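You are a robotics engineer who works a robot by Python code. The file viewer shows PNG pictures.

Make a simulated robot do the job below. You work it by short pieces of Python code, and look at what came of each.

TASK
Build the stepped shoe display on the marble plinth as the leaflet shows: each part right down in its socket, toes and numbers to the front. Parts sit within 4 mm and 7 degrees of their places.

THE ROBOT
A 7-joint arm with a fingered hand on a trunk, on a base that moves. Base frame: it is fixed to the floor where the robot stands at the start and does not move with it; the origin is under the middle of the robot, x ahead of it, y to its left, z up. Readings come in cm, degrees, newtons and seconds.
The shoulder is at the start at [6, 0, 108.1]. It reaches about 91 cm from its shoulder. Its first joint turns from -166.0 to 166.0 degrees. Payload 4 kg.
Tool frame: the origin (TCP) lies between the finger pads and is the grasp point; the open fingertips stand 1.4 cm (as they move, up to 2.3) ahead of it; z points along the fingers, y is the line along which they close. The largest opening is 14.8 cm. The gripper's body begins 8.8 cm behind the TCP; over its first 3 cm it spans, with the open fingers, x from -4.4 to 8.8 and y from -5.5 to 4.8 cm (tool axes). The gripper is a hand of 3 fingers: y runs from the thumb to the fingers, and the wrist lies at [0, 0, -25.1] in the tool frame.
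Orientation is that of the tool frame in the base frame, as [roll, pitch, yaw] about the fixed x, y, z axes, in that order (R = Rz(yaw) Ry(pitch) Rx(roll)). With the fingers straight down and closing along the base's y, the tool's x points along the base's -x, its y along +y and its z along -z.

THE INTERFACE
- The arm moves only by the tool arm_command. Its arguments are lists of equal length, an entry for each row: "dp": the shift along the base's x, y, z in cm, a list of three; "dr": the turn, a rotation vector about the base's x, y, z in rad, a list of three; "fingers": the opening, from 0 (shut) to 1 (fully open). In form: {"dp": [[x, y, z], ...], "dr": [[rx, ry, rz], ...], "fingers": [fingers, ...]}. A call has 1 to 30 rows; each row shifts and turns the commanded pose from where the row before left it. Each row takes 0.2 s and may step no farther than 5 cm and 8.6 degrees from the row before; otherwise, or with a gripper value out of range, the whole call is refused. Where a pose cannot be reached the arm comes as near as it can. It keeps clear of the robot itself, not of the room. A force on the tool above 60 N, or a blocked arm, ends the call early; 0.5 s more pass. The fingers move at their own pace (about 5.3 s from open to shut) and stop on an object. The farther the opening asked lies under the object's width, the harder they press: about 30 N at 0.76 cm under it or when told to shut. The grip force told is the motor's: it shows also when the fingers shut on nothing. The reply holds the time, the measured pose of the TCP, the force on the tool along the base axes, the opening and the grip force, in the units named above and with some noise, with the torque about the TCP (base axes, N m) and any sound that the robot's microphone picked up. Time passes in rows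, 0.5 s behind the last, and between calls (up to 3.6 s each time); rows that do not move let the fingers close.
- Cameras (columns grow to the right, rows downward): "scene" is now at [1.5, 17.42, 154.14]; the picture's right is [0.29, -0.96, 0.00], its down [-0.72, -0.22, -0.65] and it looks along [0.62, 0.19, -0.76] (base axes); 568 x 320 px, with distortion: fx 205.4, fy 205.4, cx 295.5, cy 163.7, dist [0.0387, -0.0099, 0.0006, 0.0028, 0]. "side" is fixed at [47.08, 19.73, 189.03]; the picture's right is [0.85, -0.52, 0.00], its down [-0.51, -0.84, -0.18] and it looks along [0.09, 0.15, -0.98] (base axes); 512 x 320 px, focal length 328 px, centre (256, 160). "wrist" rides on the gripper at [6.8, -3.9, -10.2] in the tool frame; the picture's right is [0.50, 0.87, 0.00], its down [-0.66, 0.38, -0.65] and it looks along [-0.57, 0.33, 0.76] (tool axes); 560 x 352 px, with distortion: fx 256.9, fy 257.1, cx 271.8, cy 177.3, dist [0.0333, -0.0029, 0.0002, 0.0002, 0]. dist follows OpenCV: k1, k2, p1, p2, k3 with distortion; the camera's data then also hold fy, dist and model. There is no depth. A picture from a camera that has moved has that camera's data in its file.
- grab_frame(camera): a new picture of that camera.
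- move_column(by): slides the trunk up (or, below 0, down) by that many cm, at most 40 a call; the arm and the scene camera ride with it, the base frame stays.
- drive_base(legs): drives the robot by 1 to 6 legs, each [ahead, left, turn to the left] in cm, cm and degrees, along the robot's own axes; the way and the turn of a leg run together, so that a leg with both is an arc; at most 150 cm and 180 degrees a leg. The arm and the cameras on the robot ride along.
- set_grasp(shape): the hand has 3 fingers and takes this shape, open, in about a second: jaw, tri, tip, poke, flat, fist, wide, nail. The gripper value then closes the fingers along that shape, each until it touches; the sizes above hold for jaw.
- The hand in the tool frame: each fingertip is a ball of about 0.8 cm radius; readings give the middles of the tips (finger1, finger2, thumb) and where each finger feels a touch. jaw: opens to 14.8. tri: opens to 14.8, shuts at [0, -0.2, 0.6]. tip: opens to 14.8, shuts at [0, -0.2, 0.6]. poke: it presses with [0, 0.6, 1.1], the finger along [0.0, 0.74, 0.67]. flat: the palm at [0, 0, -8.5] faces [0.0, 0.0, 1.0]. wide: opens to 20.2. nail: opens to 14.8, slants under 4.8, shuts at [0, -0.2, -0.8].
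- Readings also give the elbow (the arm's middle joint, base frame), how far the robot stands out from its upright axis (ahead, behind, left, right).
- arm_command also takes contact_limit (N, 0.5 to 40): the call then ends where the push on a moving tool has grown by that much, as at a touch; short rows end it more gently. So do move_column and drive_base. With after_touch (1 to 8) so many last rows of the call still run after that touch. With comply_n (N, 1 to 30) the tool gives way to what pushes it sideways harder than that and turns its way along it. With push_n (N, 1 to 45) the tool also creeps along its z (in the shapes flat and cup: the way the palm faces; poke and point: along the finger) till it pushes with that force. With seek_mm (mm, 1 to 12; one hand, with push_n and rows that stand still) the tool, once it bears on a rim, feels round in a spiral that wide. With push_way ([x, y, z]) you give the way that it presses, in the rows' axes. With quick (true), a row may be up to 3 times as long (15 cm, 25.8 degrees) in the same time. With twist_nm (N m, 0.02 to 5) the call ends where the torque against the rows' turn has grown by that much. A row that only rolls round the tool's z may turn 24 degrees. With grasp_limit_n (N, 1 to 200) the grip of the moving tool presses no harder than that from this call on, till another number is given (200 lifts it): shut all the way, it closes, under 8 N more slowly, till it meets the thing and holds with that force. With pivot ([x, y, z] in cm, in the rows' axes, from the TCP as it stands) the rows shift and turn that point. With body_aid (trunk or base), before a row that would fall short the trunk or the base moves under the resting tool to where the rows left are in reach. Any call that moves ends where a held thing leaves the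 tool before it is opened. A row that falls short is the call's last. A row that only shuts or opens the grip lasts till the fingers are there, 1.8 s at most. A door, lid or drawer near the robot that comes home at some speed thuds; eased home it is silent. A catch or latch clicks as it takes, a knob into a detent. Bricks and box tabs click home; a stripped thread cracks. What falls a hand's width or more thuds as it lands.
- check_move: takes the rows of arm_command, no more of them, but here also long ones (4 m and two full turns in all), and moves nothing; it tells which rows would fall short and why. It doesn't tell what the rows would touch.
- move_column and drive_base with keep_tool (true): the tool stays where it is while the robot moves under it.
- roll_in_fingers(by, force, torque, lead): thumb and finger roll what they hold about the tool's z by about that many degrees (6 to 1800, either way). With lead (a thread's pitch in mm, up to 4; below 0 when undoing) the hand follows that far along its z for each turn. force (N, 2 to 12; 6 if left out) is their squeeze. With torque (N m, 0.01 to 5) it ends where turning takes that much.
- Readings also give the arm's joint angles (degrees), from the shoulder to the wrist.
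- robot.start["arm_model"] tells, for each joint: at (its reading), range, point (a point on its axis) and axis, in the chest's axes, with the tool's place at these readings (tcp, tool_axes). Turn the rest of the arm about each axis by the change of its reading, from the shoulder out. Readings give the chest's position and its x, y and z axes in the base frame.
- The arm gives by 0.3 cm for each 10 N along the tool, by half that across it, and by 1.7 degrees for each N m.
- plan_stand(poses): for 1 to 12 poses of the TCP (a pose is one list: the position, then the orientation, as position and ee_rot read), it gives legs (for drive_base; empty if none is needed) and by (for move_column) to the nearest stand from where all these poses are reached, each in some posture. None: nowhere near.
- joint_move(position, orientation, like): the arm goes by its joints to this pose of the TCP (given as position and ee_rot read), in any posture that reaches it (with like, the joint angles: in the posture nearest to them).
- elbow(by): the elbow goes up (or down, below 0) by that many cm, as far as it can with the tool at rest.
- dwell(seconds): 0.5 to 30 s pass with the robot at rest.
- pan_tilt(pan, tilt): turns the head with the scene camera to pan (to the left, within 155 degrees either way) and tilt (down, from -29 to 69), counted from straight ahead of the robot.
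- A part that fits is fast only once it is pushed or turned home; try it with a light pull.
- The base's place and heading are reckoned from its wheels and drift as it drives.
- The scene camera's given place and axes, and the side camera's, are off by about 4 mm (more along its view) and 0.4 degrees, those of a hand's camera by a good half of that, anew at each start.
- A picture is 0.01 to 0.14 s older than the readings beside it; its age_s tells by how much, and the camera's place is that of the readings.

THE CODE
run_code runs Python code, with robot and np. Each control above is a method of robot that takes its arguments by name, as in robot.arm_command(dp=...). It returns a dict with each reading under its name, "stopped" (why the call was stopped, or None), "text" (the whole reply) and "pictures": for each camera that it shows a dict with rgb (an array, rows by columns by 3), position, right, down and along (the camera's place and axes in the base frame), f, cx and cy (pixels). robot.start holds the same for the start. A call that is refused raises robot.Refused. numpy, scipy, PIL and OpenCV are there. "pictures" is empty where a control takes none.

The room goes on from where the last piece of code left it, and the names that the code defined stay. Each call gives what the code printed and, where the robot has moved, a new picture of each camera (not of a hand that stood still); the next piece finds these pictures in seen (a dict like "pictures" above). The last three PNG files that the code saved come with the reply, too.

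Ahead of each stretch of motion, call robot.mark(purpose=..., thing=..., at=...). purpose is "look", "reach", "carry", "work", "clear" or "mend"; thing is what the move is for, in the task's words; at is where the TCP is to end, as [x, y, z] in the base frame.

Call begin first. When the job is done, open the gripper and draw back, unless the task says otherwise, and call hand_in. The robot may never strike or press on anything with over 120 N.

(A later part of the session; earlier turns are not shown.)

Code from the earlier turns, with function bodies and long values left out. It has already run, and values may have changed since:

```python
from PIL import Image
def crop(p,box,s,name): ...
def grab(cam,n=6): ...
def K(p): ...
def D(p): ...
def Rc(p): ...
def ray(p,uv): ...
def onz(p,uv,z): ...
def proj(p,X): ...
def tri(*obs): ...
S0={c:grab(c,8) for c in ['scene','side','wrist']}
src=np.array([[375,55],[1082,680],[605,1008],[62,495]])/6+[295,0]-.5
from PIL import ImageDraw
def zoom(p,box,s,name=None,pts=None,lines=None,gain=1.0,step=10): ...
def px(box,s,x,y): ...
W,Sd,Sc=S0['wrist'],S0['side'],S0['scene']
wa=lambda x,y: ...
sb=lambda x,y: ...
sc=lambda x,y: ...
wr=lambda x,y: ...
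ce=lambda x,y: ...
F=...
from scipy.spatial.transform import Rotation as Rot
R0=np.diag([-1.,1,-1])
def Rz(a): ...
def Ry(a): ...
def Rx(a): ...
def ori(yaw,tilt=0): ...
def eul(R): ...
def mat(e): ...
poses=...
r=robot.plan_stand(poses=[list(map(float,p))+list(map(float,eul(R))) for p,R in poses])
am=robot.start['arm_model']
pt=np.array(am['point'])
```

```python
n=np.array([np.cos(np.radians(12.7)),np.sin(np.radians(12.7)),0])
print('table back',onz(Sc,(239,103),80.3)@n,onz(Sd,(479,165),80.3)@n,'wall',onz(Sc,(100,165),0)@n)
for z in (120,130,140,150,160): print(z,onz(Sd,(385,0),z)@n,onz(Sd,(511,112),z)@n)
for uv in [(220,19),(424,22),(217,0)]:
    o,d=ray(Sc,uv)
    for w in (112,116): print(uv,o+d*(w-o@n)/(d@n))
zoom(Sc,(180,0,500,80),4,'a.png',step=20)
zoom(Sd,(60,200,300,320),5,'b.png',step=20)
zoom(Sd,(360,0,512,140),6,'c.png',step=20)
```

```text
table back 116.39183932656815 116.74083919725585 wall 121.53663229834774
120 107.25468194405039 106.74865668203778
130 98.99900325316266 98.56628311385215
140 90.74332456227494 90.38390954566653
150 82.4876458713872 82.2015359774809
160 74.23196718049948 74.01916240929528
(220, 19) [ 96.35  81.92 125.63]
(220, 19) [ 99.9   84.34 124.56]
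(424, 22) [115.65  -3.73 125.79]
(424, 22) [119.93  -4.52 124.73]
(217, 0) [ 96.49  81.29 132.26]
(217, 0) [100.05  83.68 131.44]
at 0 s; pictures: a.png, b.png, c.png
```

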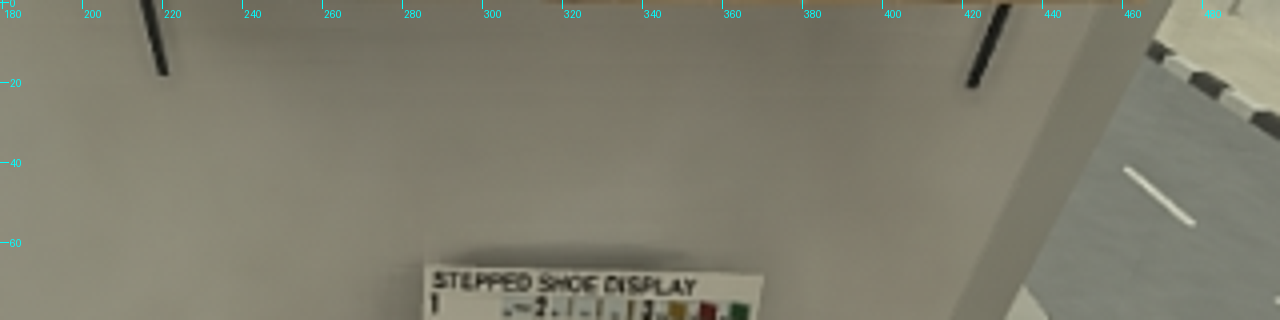

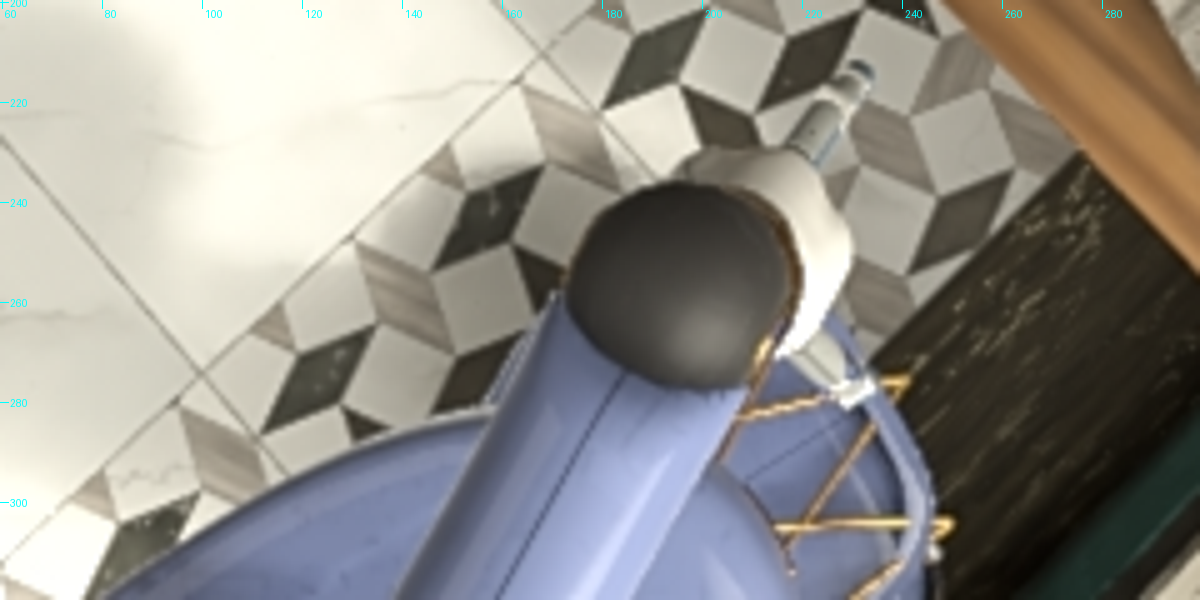

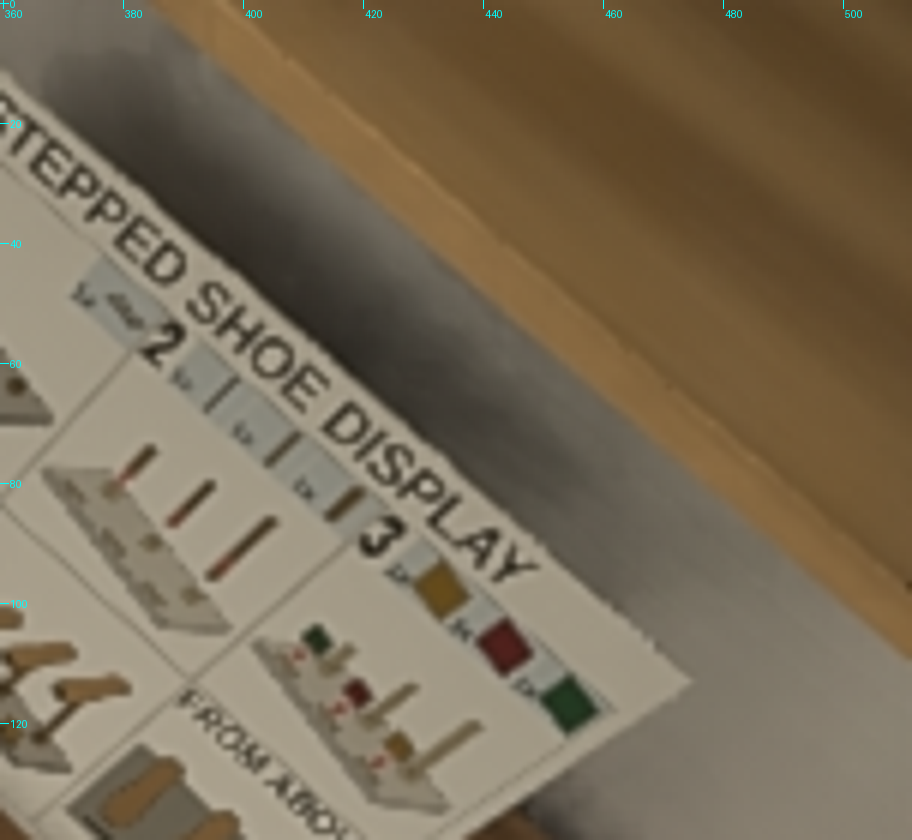

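```python
for z in (15,25,35,45): print(z,[np.round(np.hypot(*onz(Sd,uv,z)[:2]),1) for uv in [(228,262),(243,290),(248,315),(163,268)]])
print('legs',onz(Sc,(243,243),0),onz(Sc,(243,243),0)@n,onz(Sc,(371,252),0)@n)
print(tri((W,(424,151)),(Sc,(223.5,200.5)))[0]@n)
```

```text
15 [np.float64(25.6), np.float64(24.4), np.float64(26.6), np.float64(24.4)]
25 [np.float64(27.0), np.float64(25.4), np.float64(26.4), np.float64(23.6)]
35 [np.float64(28.5), np.float64(26.5), np.float64(26.5), np.float64(23.2)]
45 [np.float64(29.9), np.float64(27.6), np.float64(26.9), np.float64(23.2)]
legs [42.92 70.84  0.  ] 57.442802861504205 58.55178886522452
56.31700769140077
at 0 s; pictures: none, as the robot has not moved
```

```python
robot.mark(purpose='reach',thing='short post',at=[50.4,50.4,107.3])
r=robot.drive_base(legs=[[15.5,31.5,0]]); print(r['text']); last=r
S1={c:grab(c,6) for c in ['scene','side','wrist']}
def big(p,name,s=2.5,rot=180,gain=1.2):
    rgb=np.clip(255*(p['rgb']/255.)**(1/gain),0,255).astype(np.uint8)
    im=Image.fromarray(rgb).rotate(rot); im.resize((int(im.width*s),int(im.height*s)),Image.BICUBIC).save(name)
big(S1['wrist'],'a.png')
```

```text
t: 2.5
position: [50.79, 49.82, 107.12]
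ee_rot: [-180.0, 0.1, 179.8]
force: [-1.1, 0.8, -0.1]
torque: [0.05, -0.02, 0.02]
finger_gap: 14.79
grasp_force: 0.0
shape: jaw
fingertips: [[7.1, 4.16, 0.57], [-7.16, 4.13, 0.63], [0.04, -8.22, 0.6]]
joint angles: [-29.0, -0.6, 4.1, 114.1, 0.0, 66.5, -56.9]
elbow: [24.46, 32.74, 141.81]
trunk travel left (down, up): [-51.6, 7.4]
robot x, y, heading: [15.5, 31.13, -0.2]
stands out: [43.1, 33.9, 34.2, 32.3]
chest position: [15.85, 31.2, 108.09]
chest axes: [[1.0, -0.0033, -0.0002], [0.0033, 1.0, -0.0004], [0.0002, 0.0004, 1.0]]
head pan, tilt: [17.1, 49.3]
at 2 s; pictures: scene, wrist, side, a.png
```

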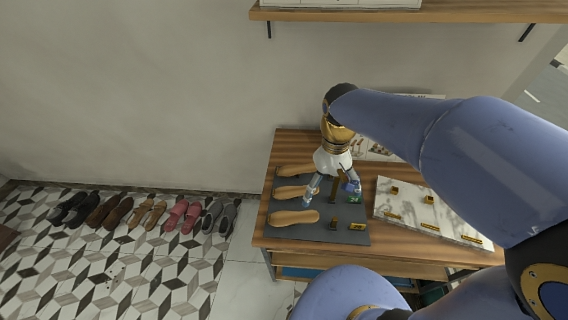

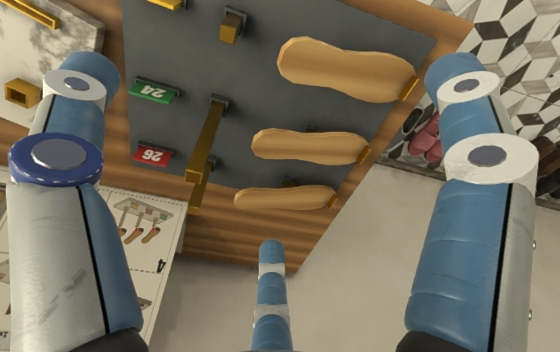

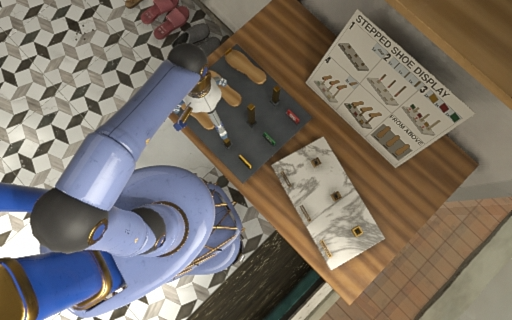

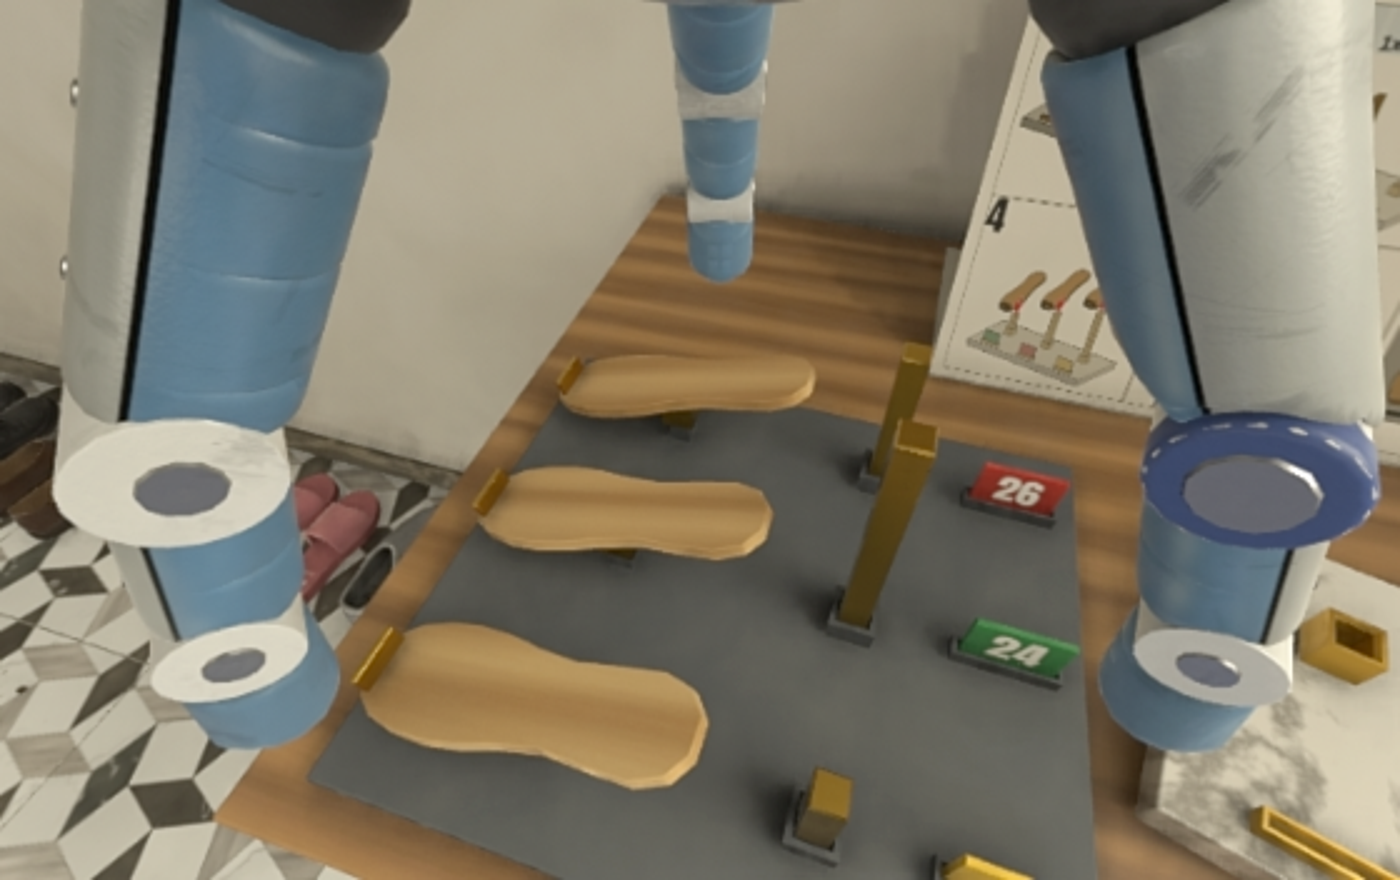

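```python
def grab(cam,n=6):
    acc=0;pos=[];Rs=[]
    for i in range(n):
        p=robot.grab_frame(camera=cam)['pictures'][cam]
        acc=acc+p['rgb'].astype(float);pos.append(p['position']);Rs.append(Rc(p))
    p=dict(p); p['rgb']=np.clip(acc/n+.5,0,255).astype(np.uint8)
    p['position']=np.mean(pos,0); R=Rot.from_matrix(np.array(Rs)).mean().as_matrix()
    p['right'],p['down'],p['along']=R; p['sd']=np.std(pos,0)
    return p
W1=grab('wrist');print(W1['sd'],W1['position'],S1['wrist']['position'],r['pictures']['wrist']['position'])
for rr,p in ((robot.start,W),(r,W1)):
    R=mat(rr['ee_rot']);print(R.T@(p['position']-rr['position']),np.round(Rc(p)@R,4).tolist())
zoom(W1,(120,0,270,110),9,'a.png',gain=1.5)
zoom(W1,(120,85,270,225),8,'b.png',gain=1.5)
zoom(W1,(0,0,120,120),9,'c.png',gain=1.3)
```

```text
Traceback (most recent call last):
  File "code9", line 11, in <module>
    W1=grab('wrist');print(W1['sd'],W1['position'],S1['wrist']['position'],r['pictures']['wrist']['position'])
                                                                           ~~~~~~~~~~~~~^^^^^^^^^
KeyError: 'wrist'
at 2 s; pictures: none, as the robot has not moved
```

```python
print(W1['sd'],W1['position'],S1['wrist']['position'],seen['wrist']['position'])
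for rr,p in ((robot.start,W),(r,W1)):
    R=mat(rr['ee_rot']);print(R.T@(p['position']-rr['position']),np.round(Rc(p)@R,4).tolist())
zoom(W1,(120,0,270,110),9,'a.png',gain=1.5)
zoom(W1,(120,85,270,225),8,'b.png',gain=1.5)
zoom(W1,(0,0,120,120),9,'c.png',gain=1.3)
```

```text
[0. 0. 0.] [ 43.93  45.74 117.26] [ 43.93  45.74 117.26] [ 43.93  45.74 117.26]
[  6.84  -4.06 -10.07] [[0.4988, 0.8668, 0.0033], [-0.655, 0.3794, -0.6535], [-0.5676, 0.3237, 0.757]]
[  6.83  -4.1  -10.15] [[0.4997, 0.8662, 0.0003], [-0.6564, 0.3789, -0.6523], [-0.5652, 0.3258, 0.7579]]
at 2 s; pictures: a.png, b.png, c.png
```

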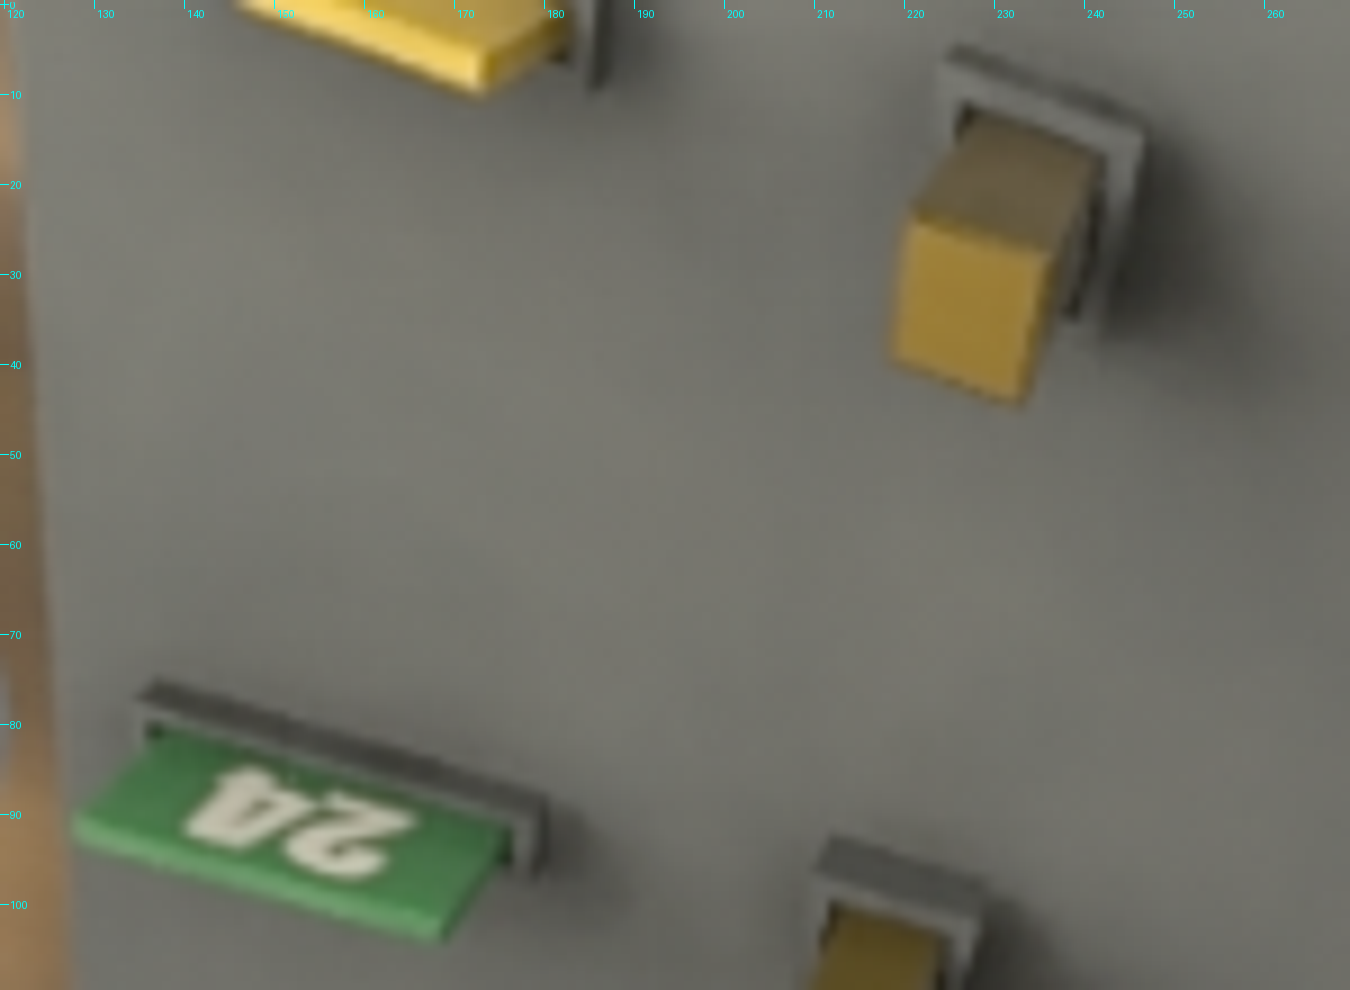

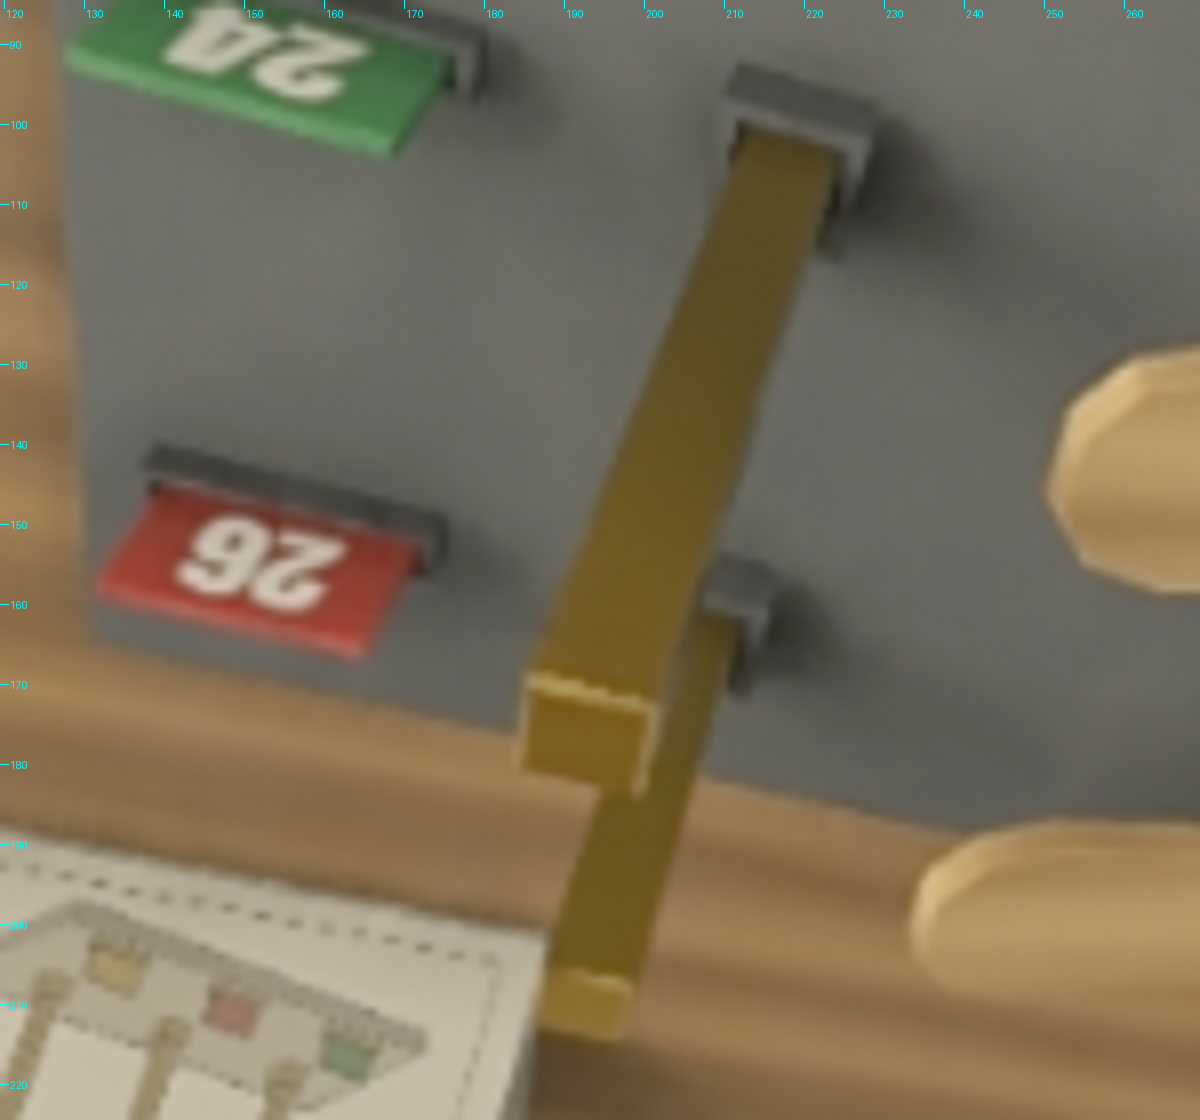

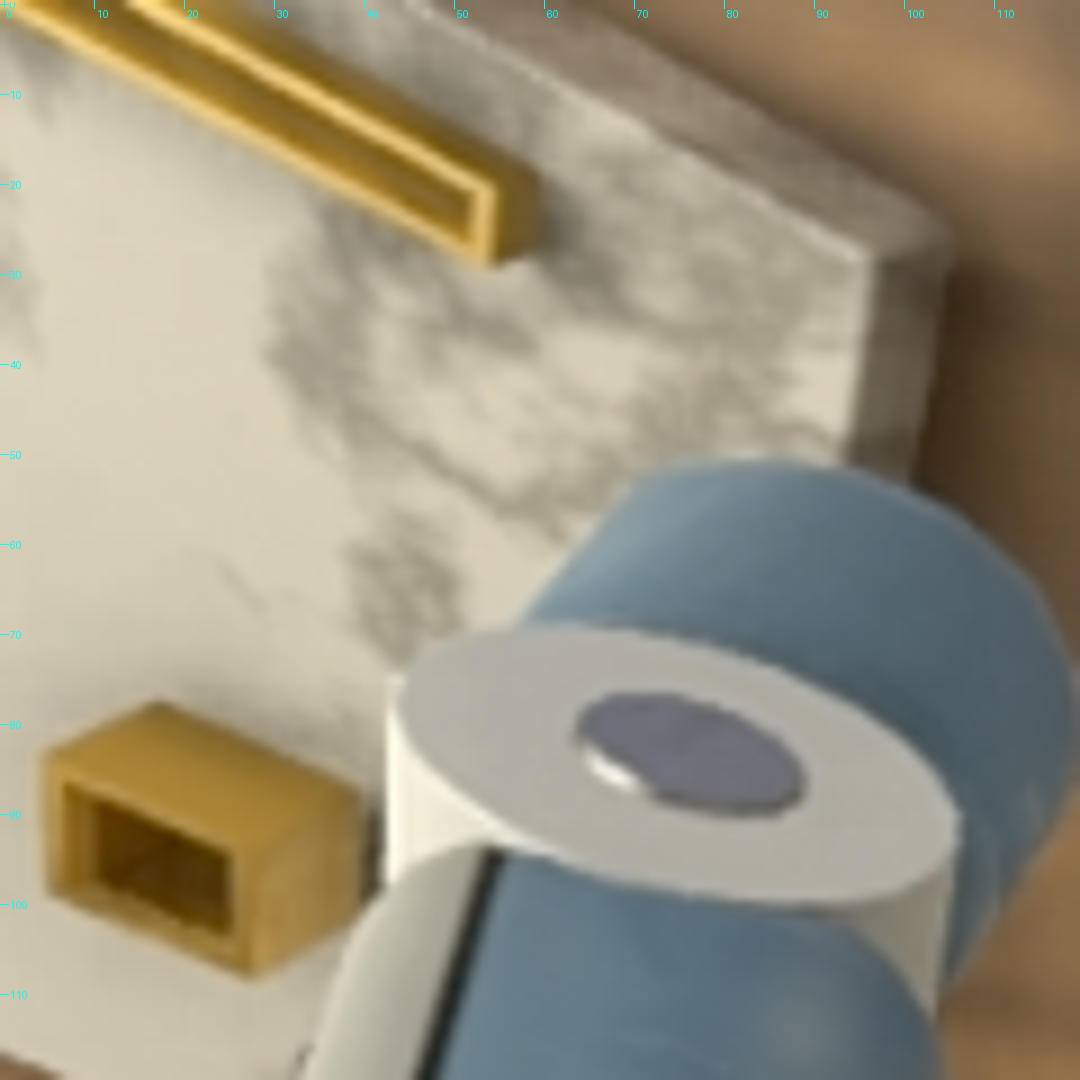

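```python
V={'W0':W,'W1':W1,'Sd':Sd,'Sc0':Sc,'Sc1':S1['scene']}
OBS={}
def add(view,box,s,**kw):
    for k,(x,y) in kw.items(): OBS.setdefault(k,{})[view]=px(box,s,x,y)
add('W1',(120,0),9,sh_fr=(909,214),sh_fl=(1052,253),sh_bl=(1025,408),sh_br=(887,361),gr_fr=(74,815),gr_bl=(443,943))
add('W1',(120,85),8,ta_fr=(524,675),ta_fl=(657,703),ta_bl=(642,795),ta_br=(516,768),mi_fl=(634,980),mi_bl=(624,1040),re_bl=(366,658),re_fr=(98,582))
add('W1',(0,0),9,pl_fl=(872,258),s1_fr=(42,756),s1_br=(46,894),s1_bl=(254,983),s1_fl=(252,843),t1_bl=(493,268),t1_fl=(496,186))
add('W0',(255,145),7,sh_fr=(676,505),sh_fl=(735,518),sh_bl=(702,559),sh_br=(644,545),gr_fr=(136,615),gr_bl=(297,653),ta_fr=(550,1110),ta_fl=(610,1118),mi_fl=(405,1099),mat_fr=(264,70))
add('W0',(95,120),7,pl_fl=(1177,568),pl_bl=(874,916),s1_br=(706,808),s1_bl=(782,831),s1_fl=(813,790),t1_bl=(1020,593),s2_br=(270,657),s2_bl=(355,687),t2_bl=(571,407),t2_br=(341,310),t1_br=(832,516))
for k,o in OBS.items():
    if len(o)>1: print(k,*tri(*[(V[v],uv) for v,uv in o.items()]))
```

```text
sh_fr [51.07 43.92 87.86] [array([-0.1,  0.1]), array([ 0.1, -0.1])]
sh_fl [50.62 45.43 87.95] [array([-0.3,  0.2]), array([ 0.2, -0.1])]
sh_bl [52.2  45.79 87.98] [array([-0.5,  0.4]), array([ 0.3, -0.2])]
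sh_br [52.57 44.23 87.9 ] [array([-0.5,  0.4]), array([ 0.3, -0.2])]
gr_fr [64.56 36.36 85.17] [array([-0.8,  0.7]), array([ 0.4, -0.5])]
gr_bl [63.76 41.35 85.23] [array([-0.4,  0.3]), array([ 0.2, -0.2])]
ta_fr [61.73 46.2  97.95] [array([-0.5,  0.5]), array([ 0.3, -0.3])]
ta_fl [61.35 47.73 97.94] [array([-0.5,  0.4]), array([ 0.2, -0.3])]
mi_fl [72.02 50.04 92.97] [array([-0.5,  0.5]), array([ 0.3, -0.4])]
pl_fl [60.23 31.24 82.48] [array([-0.3,  0.2]), array([ 0.1, -0.2])]
s1_br [74.   22.98 84.71] [array([-0.6,  0.4]), array([ 0.2, -0.3])]
s1_bl [74.21 25.36 84.58] [array([-0.2,  0.2]), array([ 0.1, -0.2])]
s1_fl [71.71 25.42 84.64] [array([-0.6,  0.4]), array([ 0.2, -0.3])]
t1_bl [62.38 27.55 83.39] [array([-0.4,  0.3]), array([ 0.2, -0.2])]
at 2 s; pictures: none, as the robot has not moved
```

```python
from scipy.spatial.transform import Slerp
HE=[]  # camera in tool samples
def he_add(rr,p):
    R=mat(rr['ee_rot']); HE.append((R.T@(p['position']-np.array(rr['position'])),Rc(p)@R))
he_add(robot.start,W);he_add(last,W1)
def tool_of(p):
    t=np.mean([h[0] for h in HE],0); C=Rot.from_matrix(np.array([h[1] for h in HE])).mean().as_matrix()
    R=Rc(p).T@C; R=Rot.from_matrix(R).as_matrix(); return p['position']-R@t,R
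def cur(): return tool_of(grab('wrist',1))
def ypr(R): return Rot.from_matrix(R@R0.T).as_euler('ZYX',degrees=True)
def show(r):
    global last; last=r
    print('stopped',r['stopped'])
    for l in r['text'].split('\n'):
        if not l.startswith(('elbow','robot x','stands','chest axes','head','shape')): print(l)
def rows(wps,step=2.5,rstep=6.5,blend=2.5,nmin=1,start=None):
    p0,Ra=start if start is not None else cur()
    Ps=[p0]+[np.array(w[0],float) for w in wps]; Rs=[Ra]
    for w in wps: Rs.append(Rs[-1] if w[1] is None else w[1])
    RR=Rot.from_matrix(np.array(Rs))
    d=[max(np.linalg.norm(Ps[i+1]-Ps[i])/(wps[i][2] if len(wps[i])>2 else step),np.degrees((RR[i+1]*RR[i].inv()).magnitude())/rstep,1e-3) for i in range(len(wps))]
    s=np.r_[0,np.cumsum(d)]; Ps=np.array(Ps); sl=Slerp(s,RR)
    N=max(int(np.ceil(s[-1]+blend)),nmin)
    out=[]
    for t in np.linspace(-blend/2,s[-1]+blend/2,N+1):
        u=np.clip(t+np.linspace(-blend/2,blend/2,15),0,s[-1])
        out.append((np.array([np.interp(u,s,Ps[:,k]).mean() for k in range(3)]),sl(u).mean()))
    dp=[(out[i+1][0]-out[i][0]).tolist() for i in range(N)]
    dr=[(out[i+1][1]*out[i][1].inv()).as_rotvec().tolist() for i in range(N)]
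    return dp,dr
def go(wps,f,step=2.5,rstep=6.5,blend=2.5,nmin=1,check=False,**kw):
    dp,dr=rows(wps,step,rstep,blend,nmin)
    ff=[float(f(i/(max(len(dp)-1,1)))) for i in range(len(dp))] if callable(f) else [float(f)]*len(dp)
    if check:
        print(len(dp),robot.check_move(dp=dp,dr=dr,fingers=ff)['text']); return
    r=robot.arm_command(dp=dp,dr=dr,fingers=ff,**kw); show(r)
    if 'wrist' in r['pictures']: he_add(r,r['pictures']['wrist'])
    p,R=cur(); print('tool',p,ypr(R)); return r
robot.mark(purpose='reach',thing='short post',at=[51.6,44.85,91.5])
r=go([([51.6,44.85,91.5],ori(13))],0.28,nmin=16)
V['W2']=grab('wrist'); big(V['W2'],'a.png'); print(r['pictures'].keys(),HE[-1][0])
```

```text
stopped None
t: 6.0
position: [51.58, 44.66, 91.55]
ee_rot: [179.7, -0.1, -167.2]
force: [0.2, -0.2, 0.4]
torque: [-0.01, -0.03, 0.01]
finger_gap: 4.19
grasp_force: 0.0
fingertips: [[2.5, 1.4, 0.56], [-2.42, 1.39, 0.64], [0.04, -2.94, 0.62]]
joint angles: [-23.2, 11.9, 2.0, 131.2, -0.3, 37.0, -77.7]
joints allow a turn about the tool's z of: [310.0, -100.0]
trunk travel left (down, up): [-51.6, 7.4]
chest position: [15.77, 31.08, 108.03]
tool [51.56 44.81 91.73] [12.93  0.06  0.3 ]
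dict_keys([]) [  6.83  -4.1  -10.15]
at 6 s; pictures: scene, wrist, side, a.png
```

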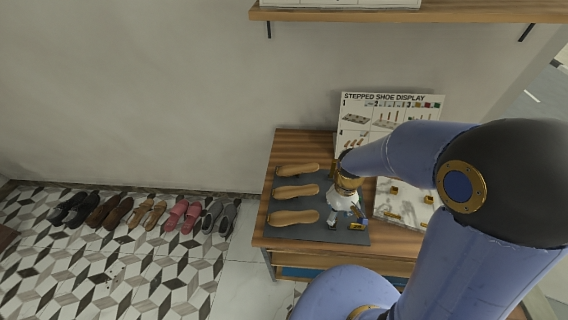

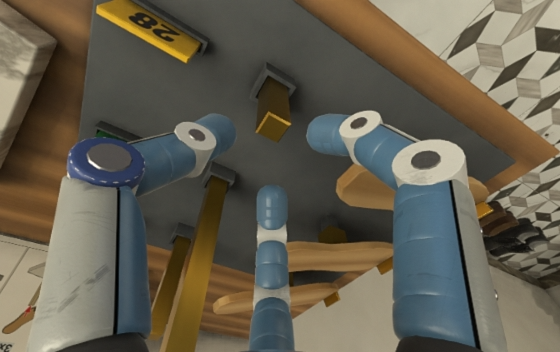

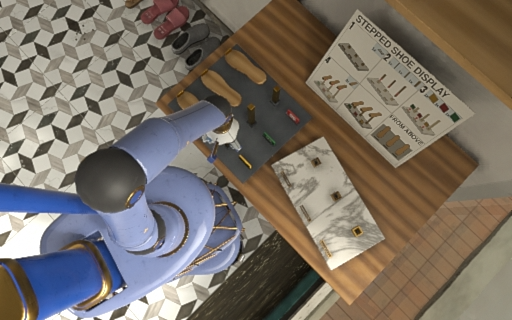

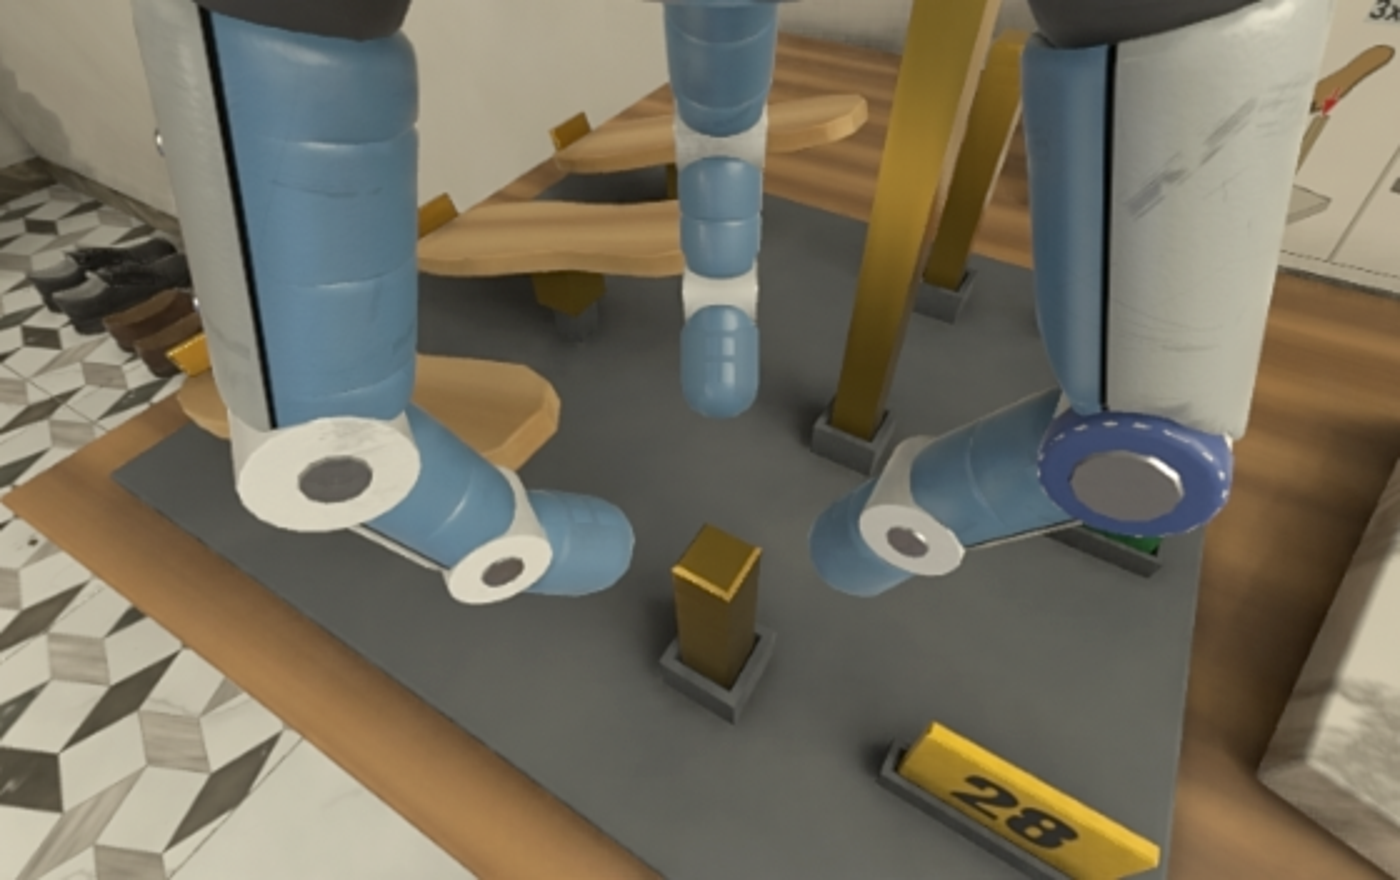

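```python
he_add(last,V['W2'])
def go(wps,f,step=2.5,rstep=6.5,blend=2.5,nmin=1,check=False,**kw):
    dp,dr=rows(wps,step,rstep,blend,nmin)
    ff=[float(f(i/(max(len(dp)-1,1)))) for i in range(len(dp))] if callable(f) else [float(f)]*len(dp)
    if check:
        print(len(dp),robot.check_move(dp=dp,dr=dr,fingers=ff)['text']); return
    return cmd(dp,dr,ff,**kw)
def cmd(dp,dr,ff,**kw):
    r=robot.arm_command(dp=dp,dr=dr,fingers=ff,**kw); show(r)
    he_add(r,grab('wrist',1))
    p,R=cur(); print('tool',p,ypr(R)); return r
TIPS={'W1':robot.start['fingertips'],'W2':last['fingertips']}
def tipcircles(p,tips,rad=.8):
    t,R=tool_of(p);L=[]
    for c in tips:
        c=t+R@np.array(c);d=c-p['position'];l=np.linalg.norm(d);d/=l
        a=np.cross(d,[0,0,1]);a/=np.linalg.norm(a);b=np.cross(d,a)
        L.append([c+rad/np.sqrt(1-(rad/l)**2)*(a*np.cos(x)+b*np.sin(x)) for x in np.linspace(0,6.284,30)])
    return L
zoom(V['W2'],(195,55,350,215),8,'a.png',gain=1.5,lines=tipcircles(V['W2'],TIPS['W2']))
zoom(V['W2'],(40,0,220,150),7,'b.png',gain=1.5)
zoom(V['W2'],(200,200,410,325),7,'c.png',gain=1.8)
```

```text
at 6 s; pictures: a.png, b.png, c.png
```

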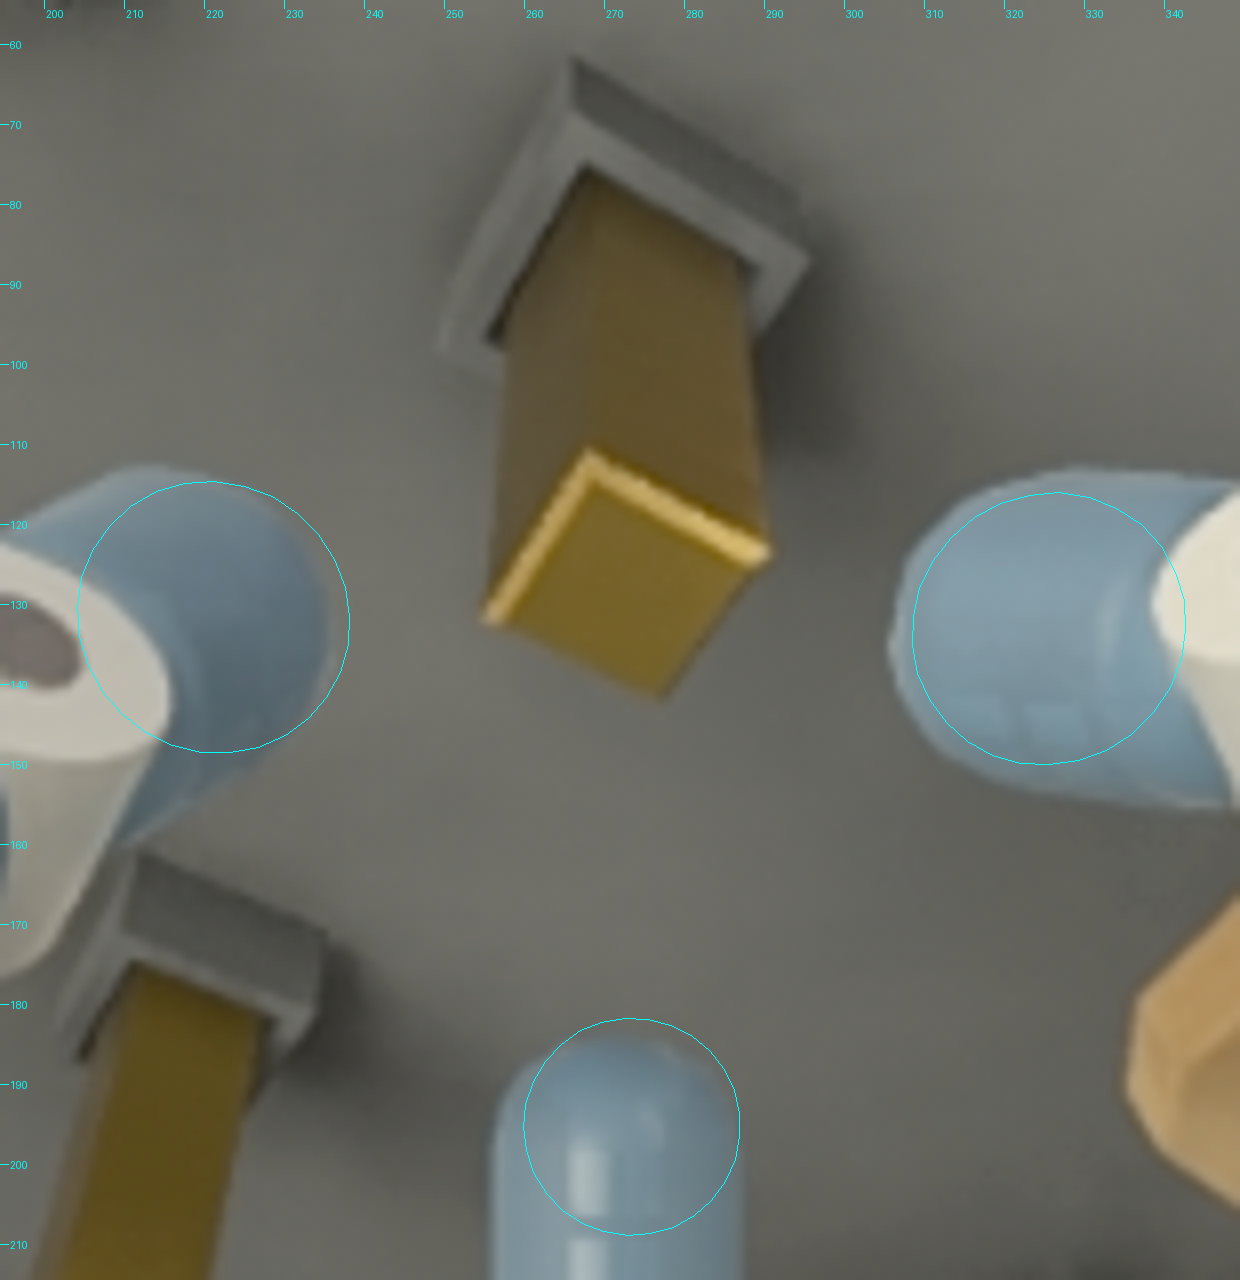

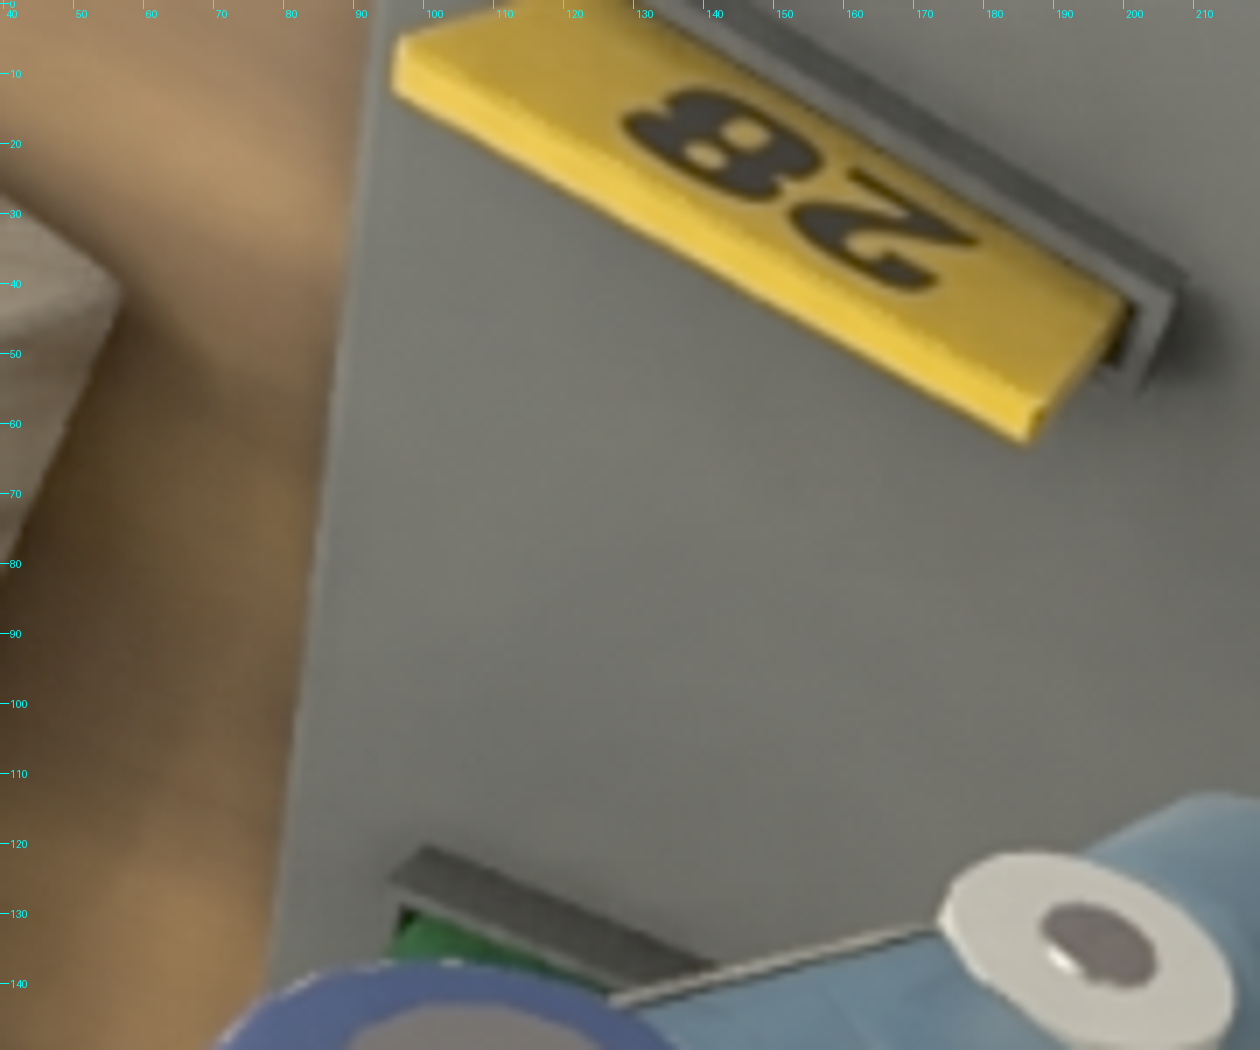

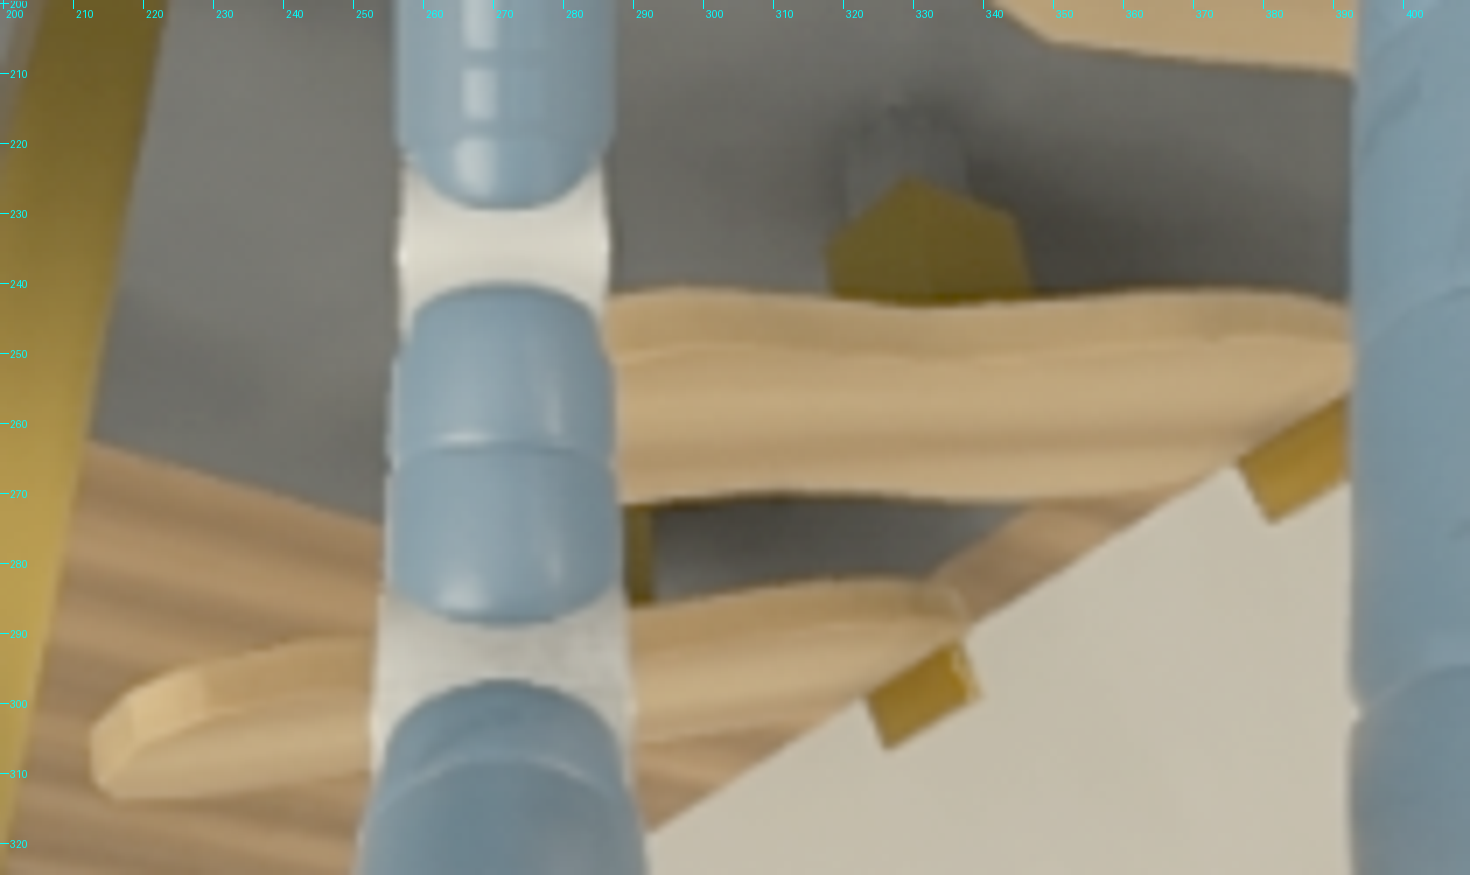

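```python
add('W2',(195,55),8,sh_fr=(590,452),sh_fl=(772,552),sh_bl=(661,705),sh_br=(481,622),hs_fr=(572,54),hs_fl=(813,260),ht_fr=(138,846),ht_fl=(328,932))
add('W1',(120,0),9,hs_fr=(953,43),hs_fl=(1146,135),ht_fr=(832,833),ht_fl=(987,884),ye_bl=(483,99),hg_fr=(153,677),hgi_fr=(146,721))
add('W2',(40,0),7,ye_bl=(1028,447),ye_br=(390,92),ye_fr=(396,40),hg_fr=(425,843),hgi_fr=(399,905))
add('W0',(255,145),7,ye_bl=(455,410),ye_br=(265,367),hg_fr=(130,494),ht_fr=(446,545),lip3_b=(921,993))
add('W2',(200,200),7,lip3_b=(888,752))
def alltri(keys=None,skip=()):
    for k,o in OBS.items():
        if keys and not k.startswith(keys): continue
        o={v:uv for v,uv in o.items() if v not in skip}
        if len(o)>1:
            X,e=tri(*[(V[v],uv) for v,uv in o.items()]);print(k,X,{v:x.tolist() for v,x in zip(o,e)})
alltri(('sh','h','ye','lip'));alltri(('sh','h','ye'),skip=('W0',))
print([h[0] for h in HE]); print(cur())
```

```text
sh_fr [51.06 43.9  87.86] {'W1': [-0.3, -0.1], 'W0': [0.0, -0.2], 'W2': [0.3, 0.7]}
sh_fl [50.64 45.41 87.94] {'W1': [-0.5, 0.4], 'W0': [0.1, -0.1], 'W2': [0.8, -0.1]}
sh_bl [52.21 45.76 87.96] {'W1': [-0.7, 0.3], 'W0': [0.1, -0.3], 'W2': [0.8, 0.4]}
sh_br [52.6  44.21 87.91] {'W1': [-0.8, 0.6], 'W0': [0.2, -0.2], 'W2': [0.9, -0.2]}
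hs_fr [50.71 43.27 80.8 ] {'W2': [0.2, -0.2], 'W1': [-0.1, 0.1]}
hs_fl [50.1  45.88 82.45] {'W2': [0.6, -0.5], 'W1': [-0.3, 0.5]}
ht_fr [61.31 45.59 81.17] {'W2': [0.9, 0.4], 'W1': [-0.7, 0.1], 'W0': [0.0, -0.3]}
ht_fl [60.84 48.15 81.09] {'W2': [0.3, -0.1], 'W1': [-0.2, 0.1]}
ye_bl [53.07 39.03 85.32] {'W1': [-0.6, -0.5], 'W2': [1.3, 1.0], 'W0': [-0.1, -0.1]}
hg_fr [64.18 35.88 81.19] {'W1': [-0.5, 0.3], 'W2': [0.4, -0.1], 'W0': [0.1, -0.1]}
hgi_fr [64.25 36.19 82.29] {'W1': [-0.6, -0.0], 'W2': [1.1, 0.1]}
ye_br [54.23 34.04 85.22] {'W2': [-0.7, 0.4], 'W0': [0.1, -0.2]}
lip3_b [68.54 71.03 85.92] {'W0': [0.0, -0.0], 'W2': [-0.0, 0.0]}
sh_fr [51.1  43.92 87.68] {'W1': [-0.0, 0.0], 'W2': [0.1, -0.0]}
sh_fl [50.65 45.43 87.86] {'W1': [-0.3, 0.4], 'W2': [0.7, -0.5]}
sh_bl [52.25 45.8  87.79] {'W1': [-0.4, 0.4], 'W2': [0.7, -0.4]}
sh_br [52.6  44.22 87.85] {'W1': [-0.6, 0.5], 'W2': [1.1, -0.6]}
hs_fr [50.71 43.27 80.8 ] {'W2': [0.2, -0.2], 'W1': [-0.1, 0.1]}
hs_fl [50.1  45.88 82.45] {'W2': [0.6, -0.5], 'W1': [-0.3, 0.5]}
ht_fr [61.44 45.62 80.9 ] {'W2': [0.8, -0.2], 'W1': [-0.5, 0.3]}
ht_fl [60.84 48.15 81.09] {'W2': [0.3, -0.1], 'W1': [-0.2, 0.1]}
ye_bl [53.27 38.95 84.79] {'W1': [-0.4, 0.2], 'W2': [0.7, -0.2]}
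hg_fr [64.05 35.93 81.34] {'W1': [-0.4, -0.0], 'W2': [0.6, 0.1]}
hgi_fr [64.25 36.19 82.29] {'W1': [-0.6, -0.0], 'W2': [1.1, 0.1]}
[array([  6.84,  -4.06, -10.07]), array([  6.83,  -4.1 , -10.15]), array([  6.81,  -3.95, -10.29])]
(array([51.57, 44.76, 91.67]), array([[-0.97, -0.22, -0.  ],
       [-0.22,  0.97,  0.  ],
       [ 0.  ,  0.01, -1.  ]]))
at 6 s; pictures: none, as the robot has not moved
```

```python
Z=[0.,0.,0.]
def hold(f,n=1,**kw): return cmd([Z]*n,[Z]*n,[float(f)]*n,**kw)
robot.mark(purpose='reach',thing='short post',at=[51.55,45.07,86.6])
dp,dr=rows([([51.55,45.07,86.6],ori(13.5))],step=1.2)
r=cmd(dp+[Z]*3,dr+[Z]*3,[0.21]*len(dp)+[0]*3,grasp_limit_n=20)
V['W3']=grab('wrist'); TIPS['W3']=r['fingertips']; big(V['W3'],'a.png')
```

```text
stopped None
t: 9.6
position: [51.39, 45.11, 86.48]
ee_rot: [-179.6, -0.1, -166.7]
force: [0.6, 0.2, 0.8]
mean force: [0.6, -0.17, 0.07]
torque: [0.01, 0.03, 0.01]
finger_gap: 1.53
grasp_force: 20.2
fingertips: [[1.07, 0.35, 0.24], [-1.33, 0.39, 0.47], [-0.02, -0.63, 0.14]]
touch: [[0.72, 0.32, 0.24], [-0.89, 0.42, 0.43], [0.07, -0.05, 0.3]]
joint angles: [-24.0, 19.7, 1.9, 133.0, -2.0, 27.5, -75.9]
joints allow a turn about the tool's z of: [310.0, -150.0]
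trunk travel left (down, up): [-51.6, 7.4]
chest position: [15.77, 31.08, 108.03]
tool [51.41 45.06 86.44] [13.32  0.1  -0.23]
at 10 s; pictures: scene, wrist, side, a.png
```

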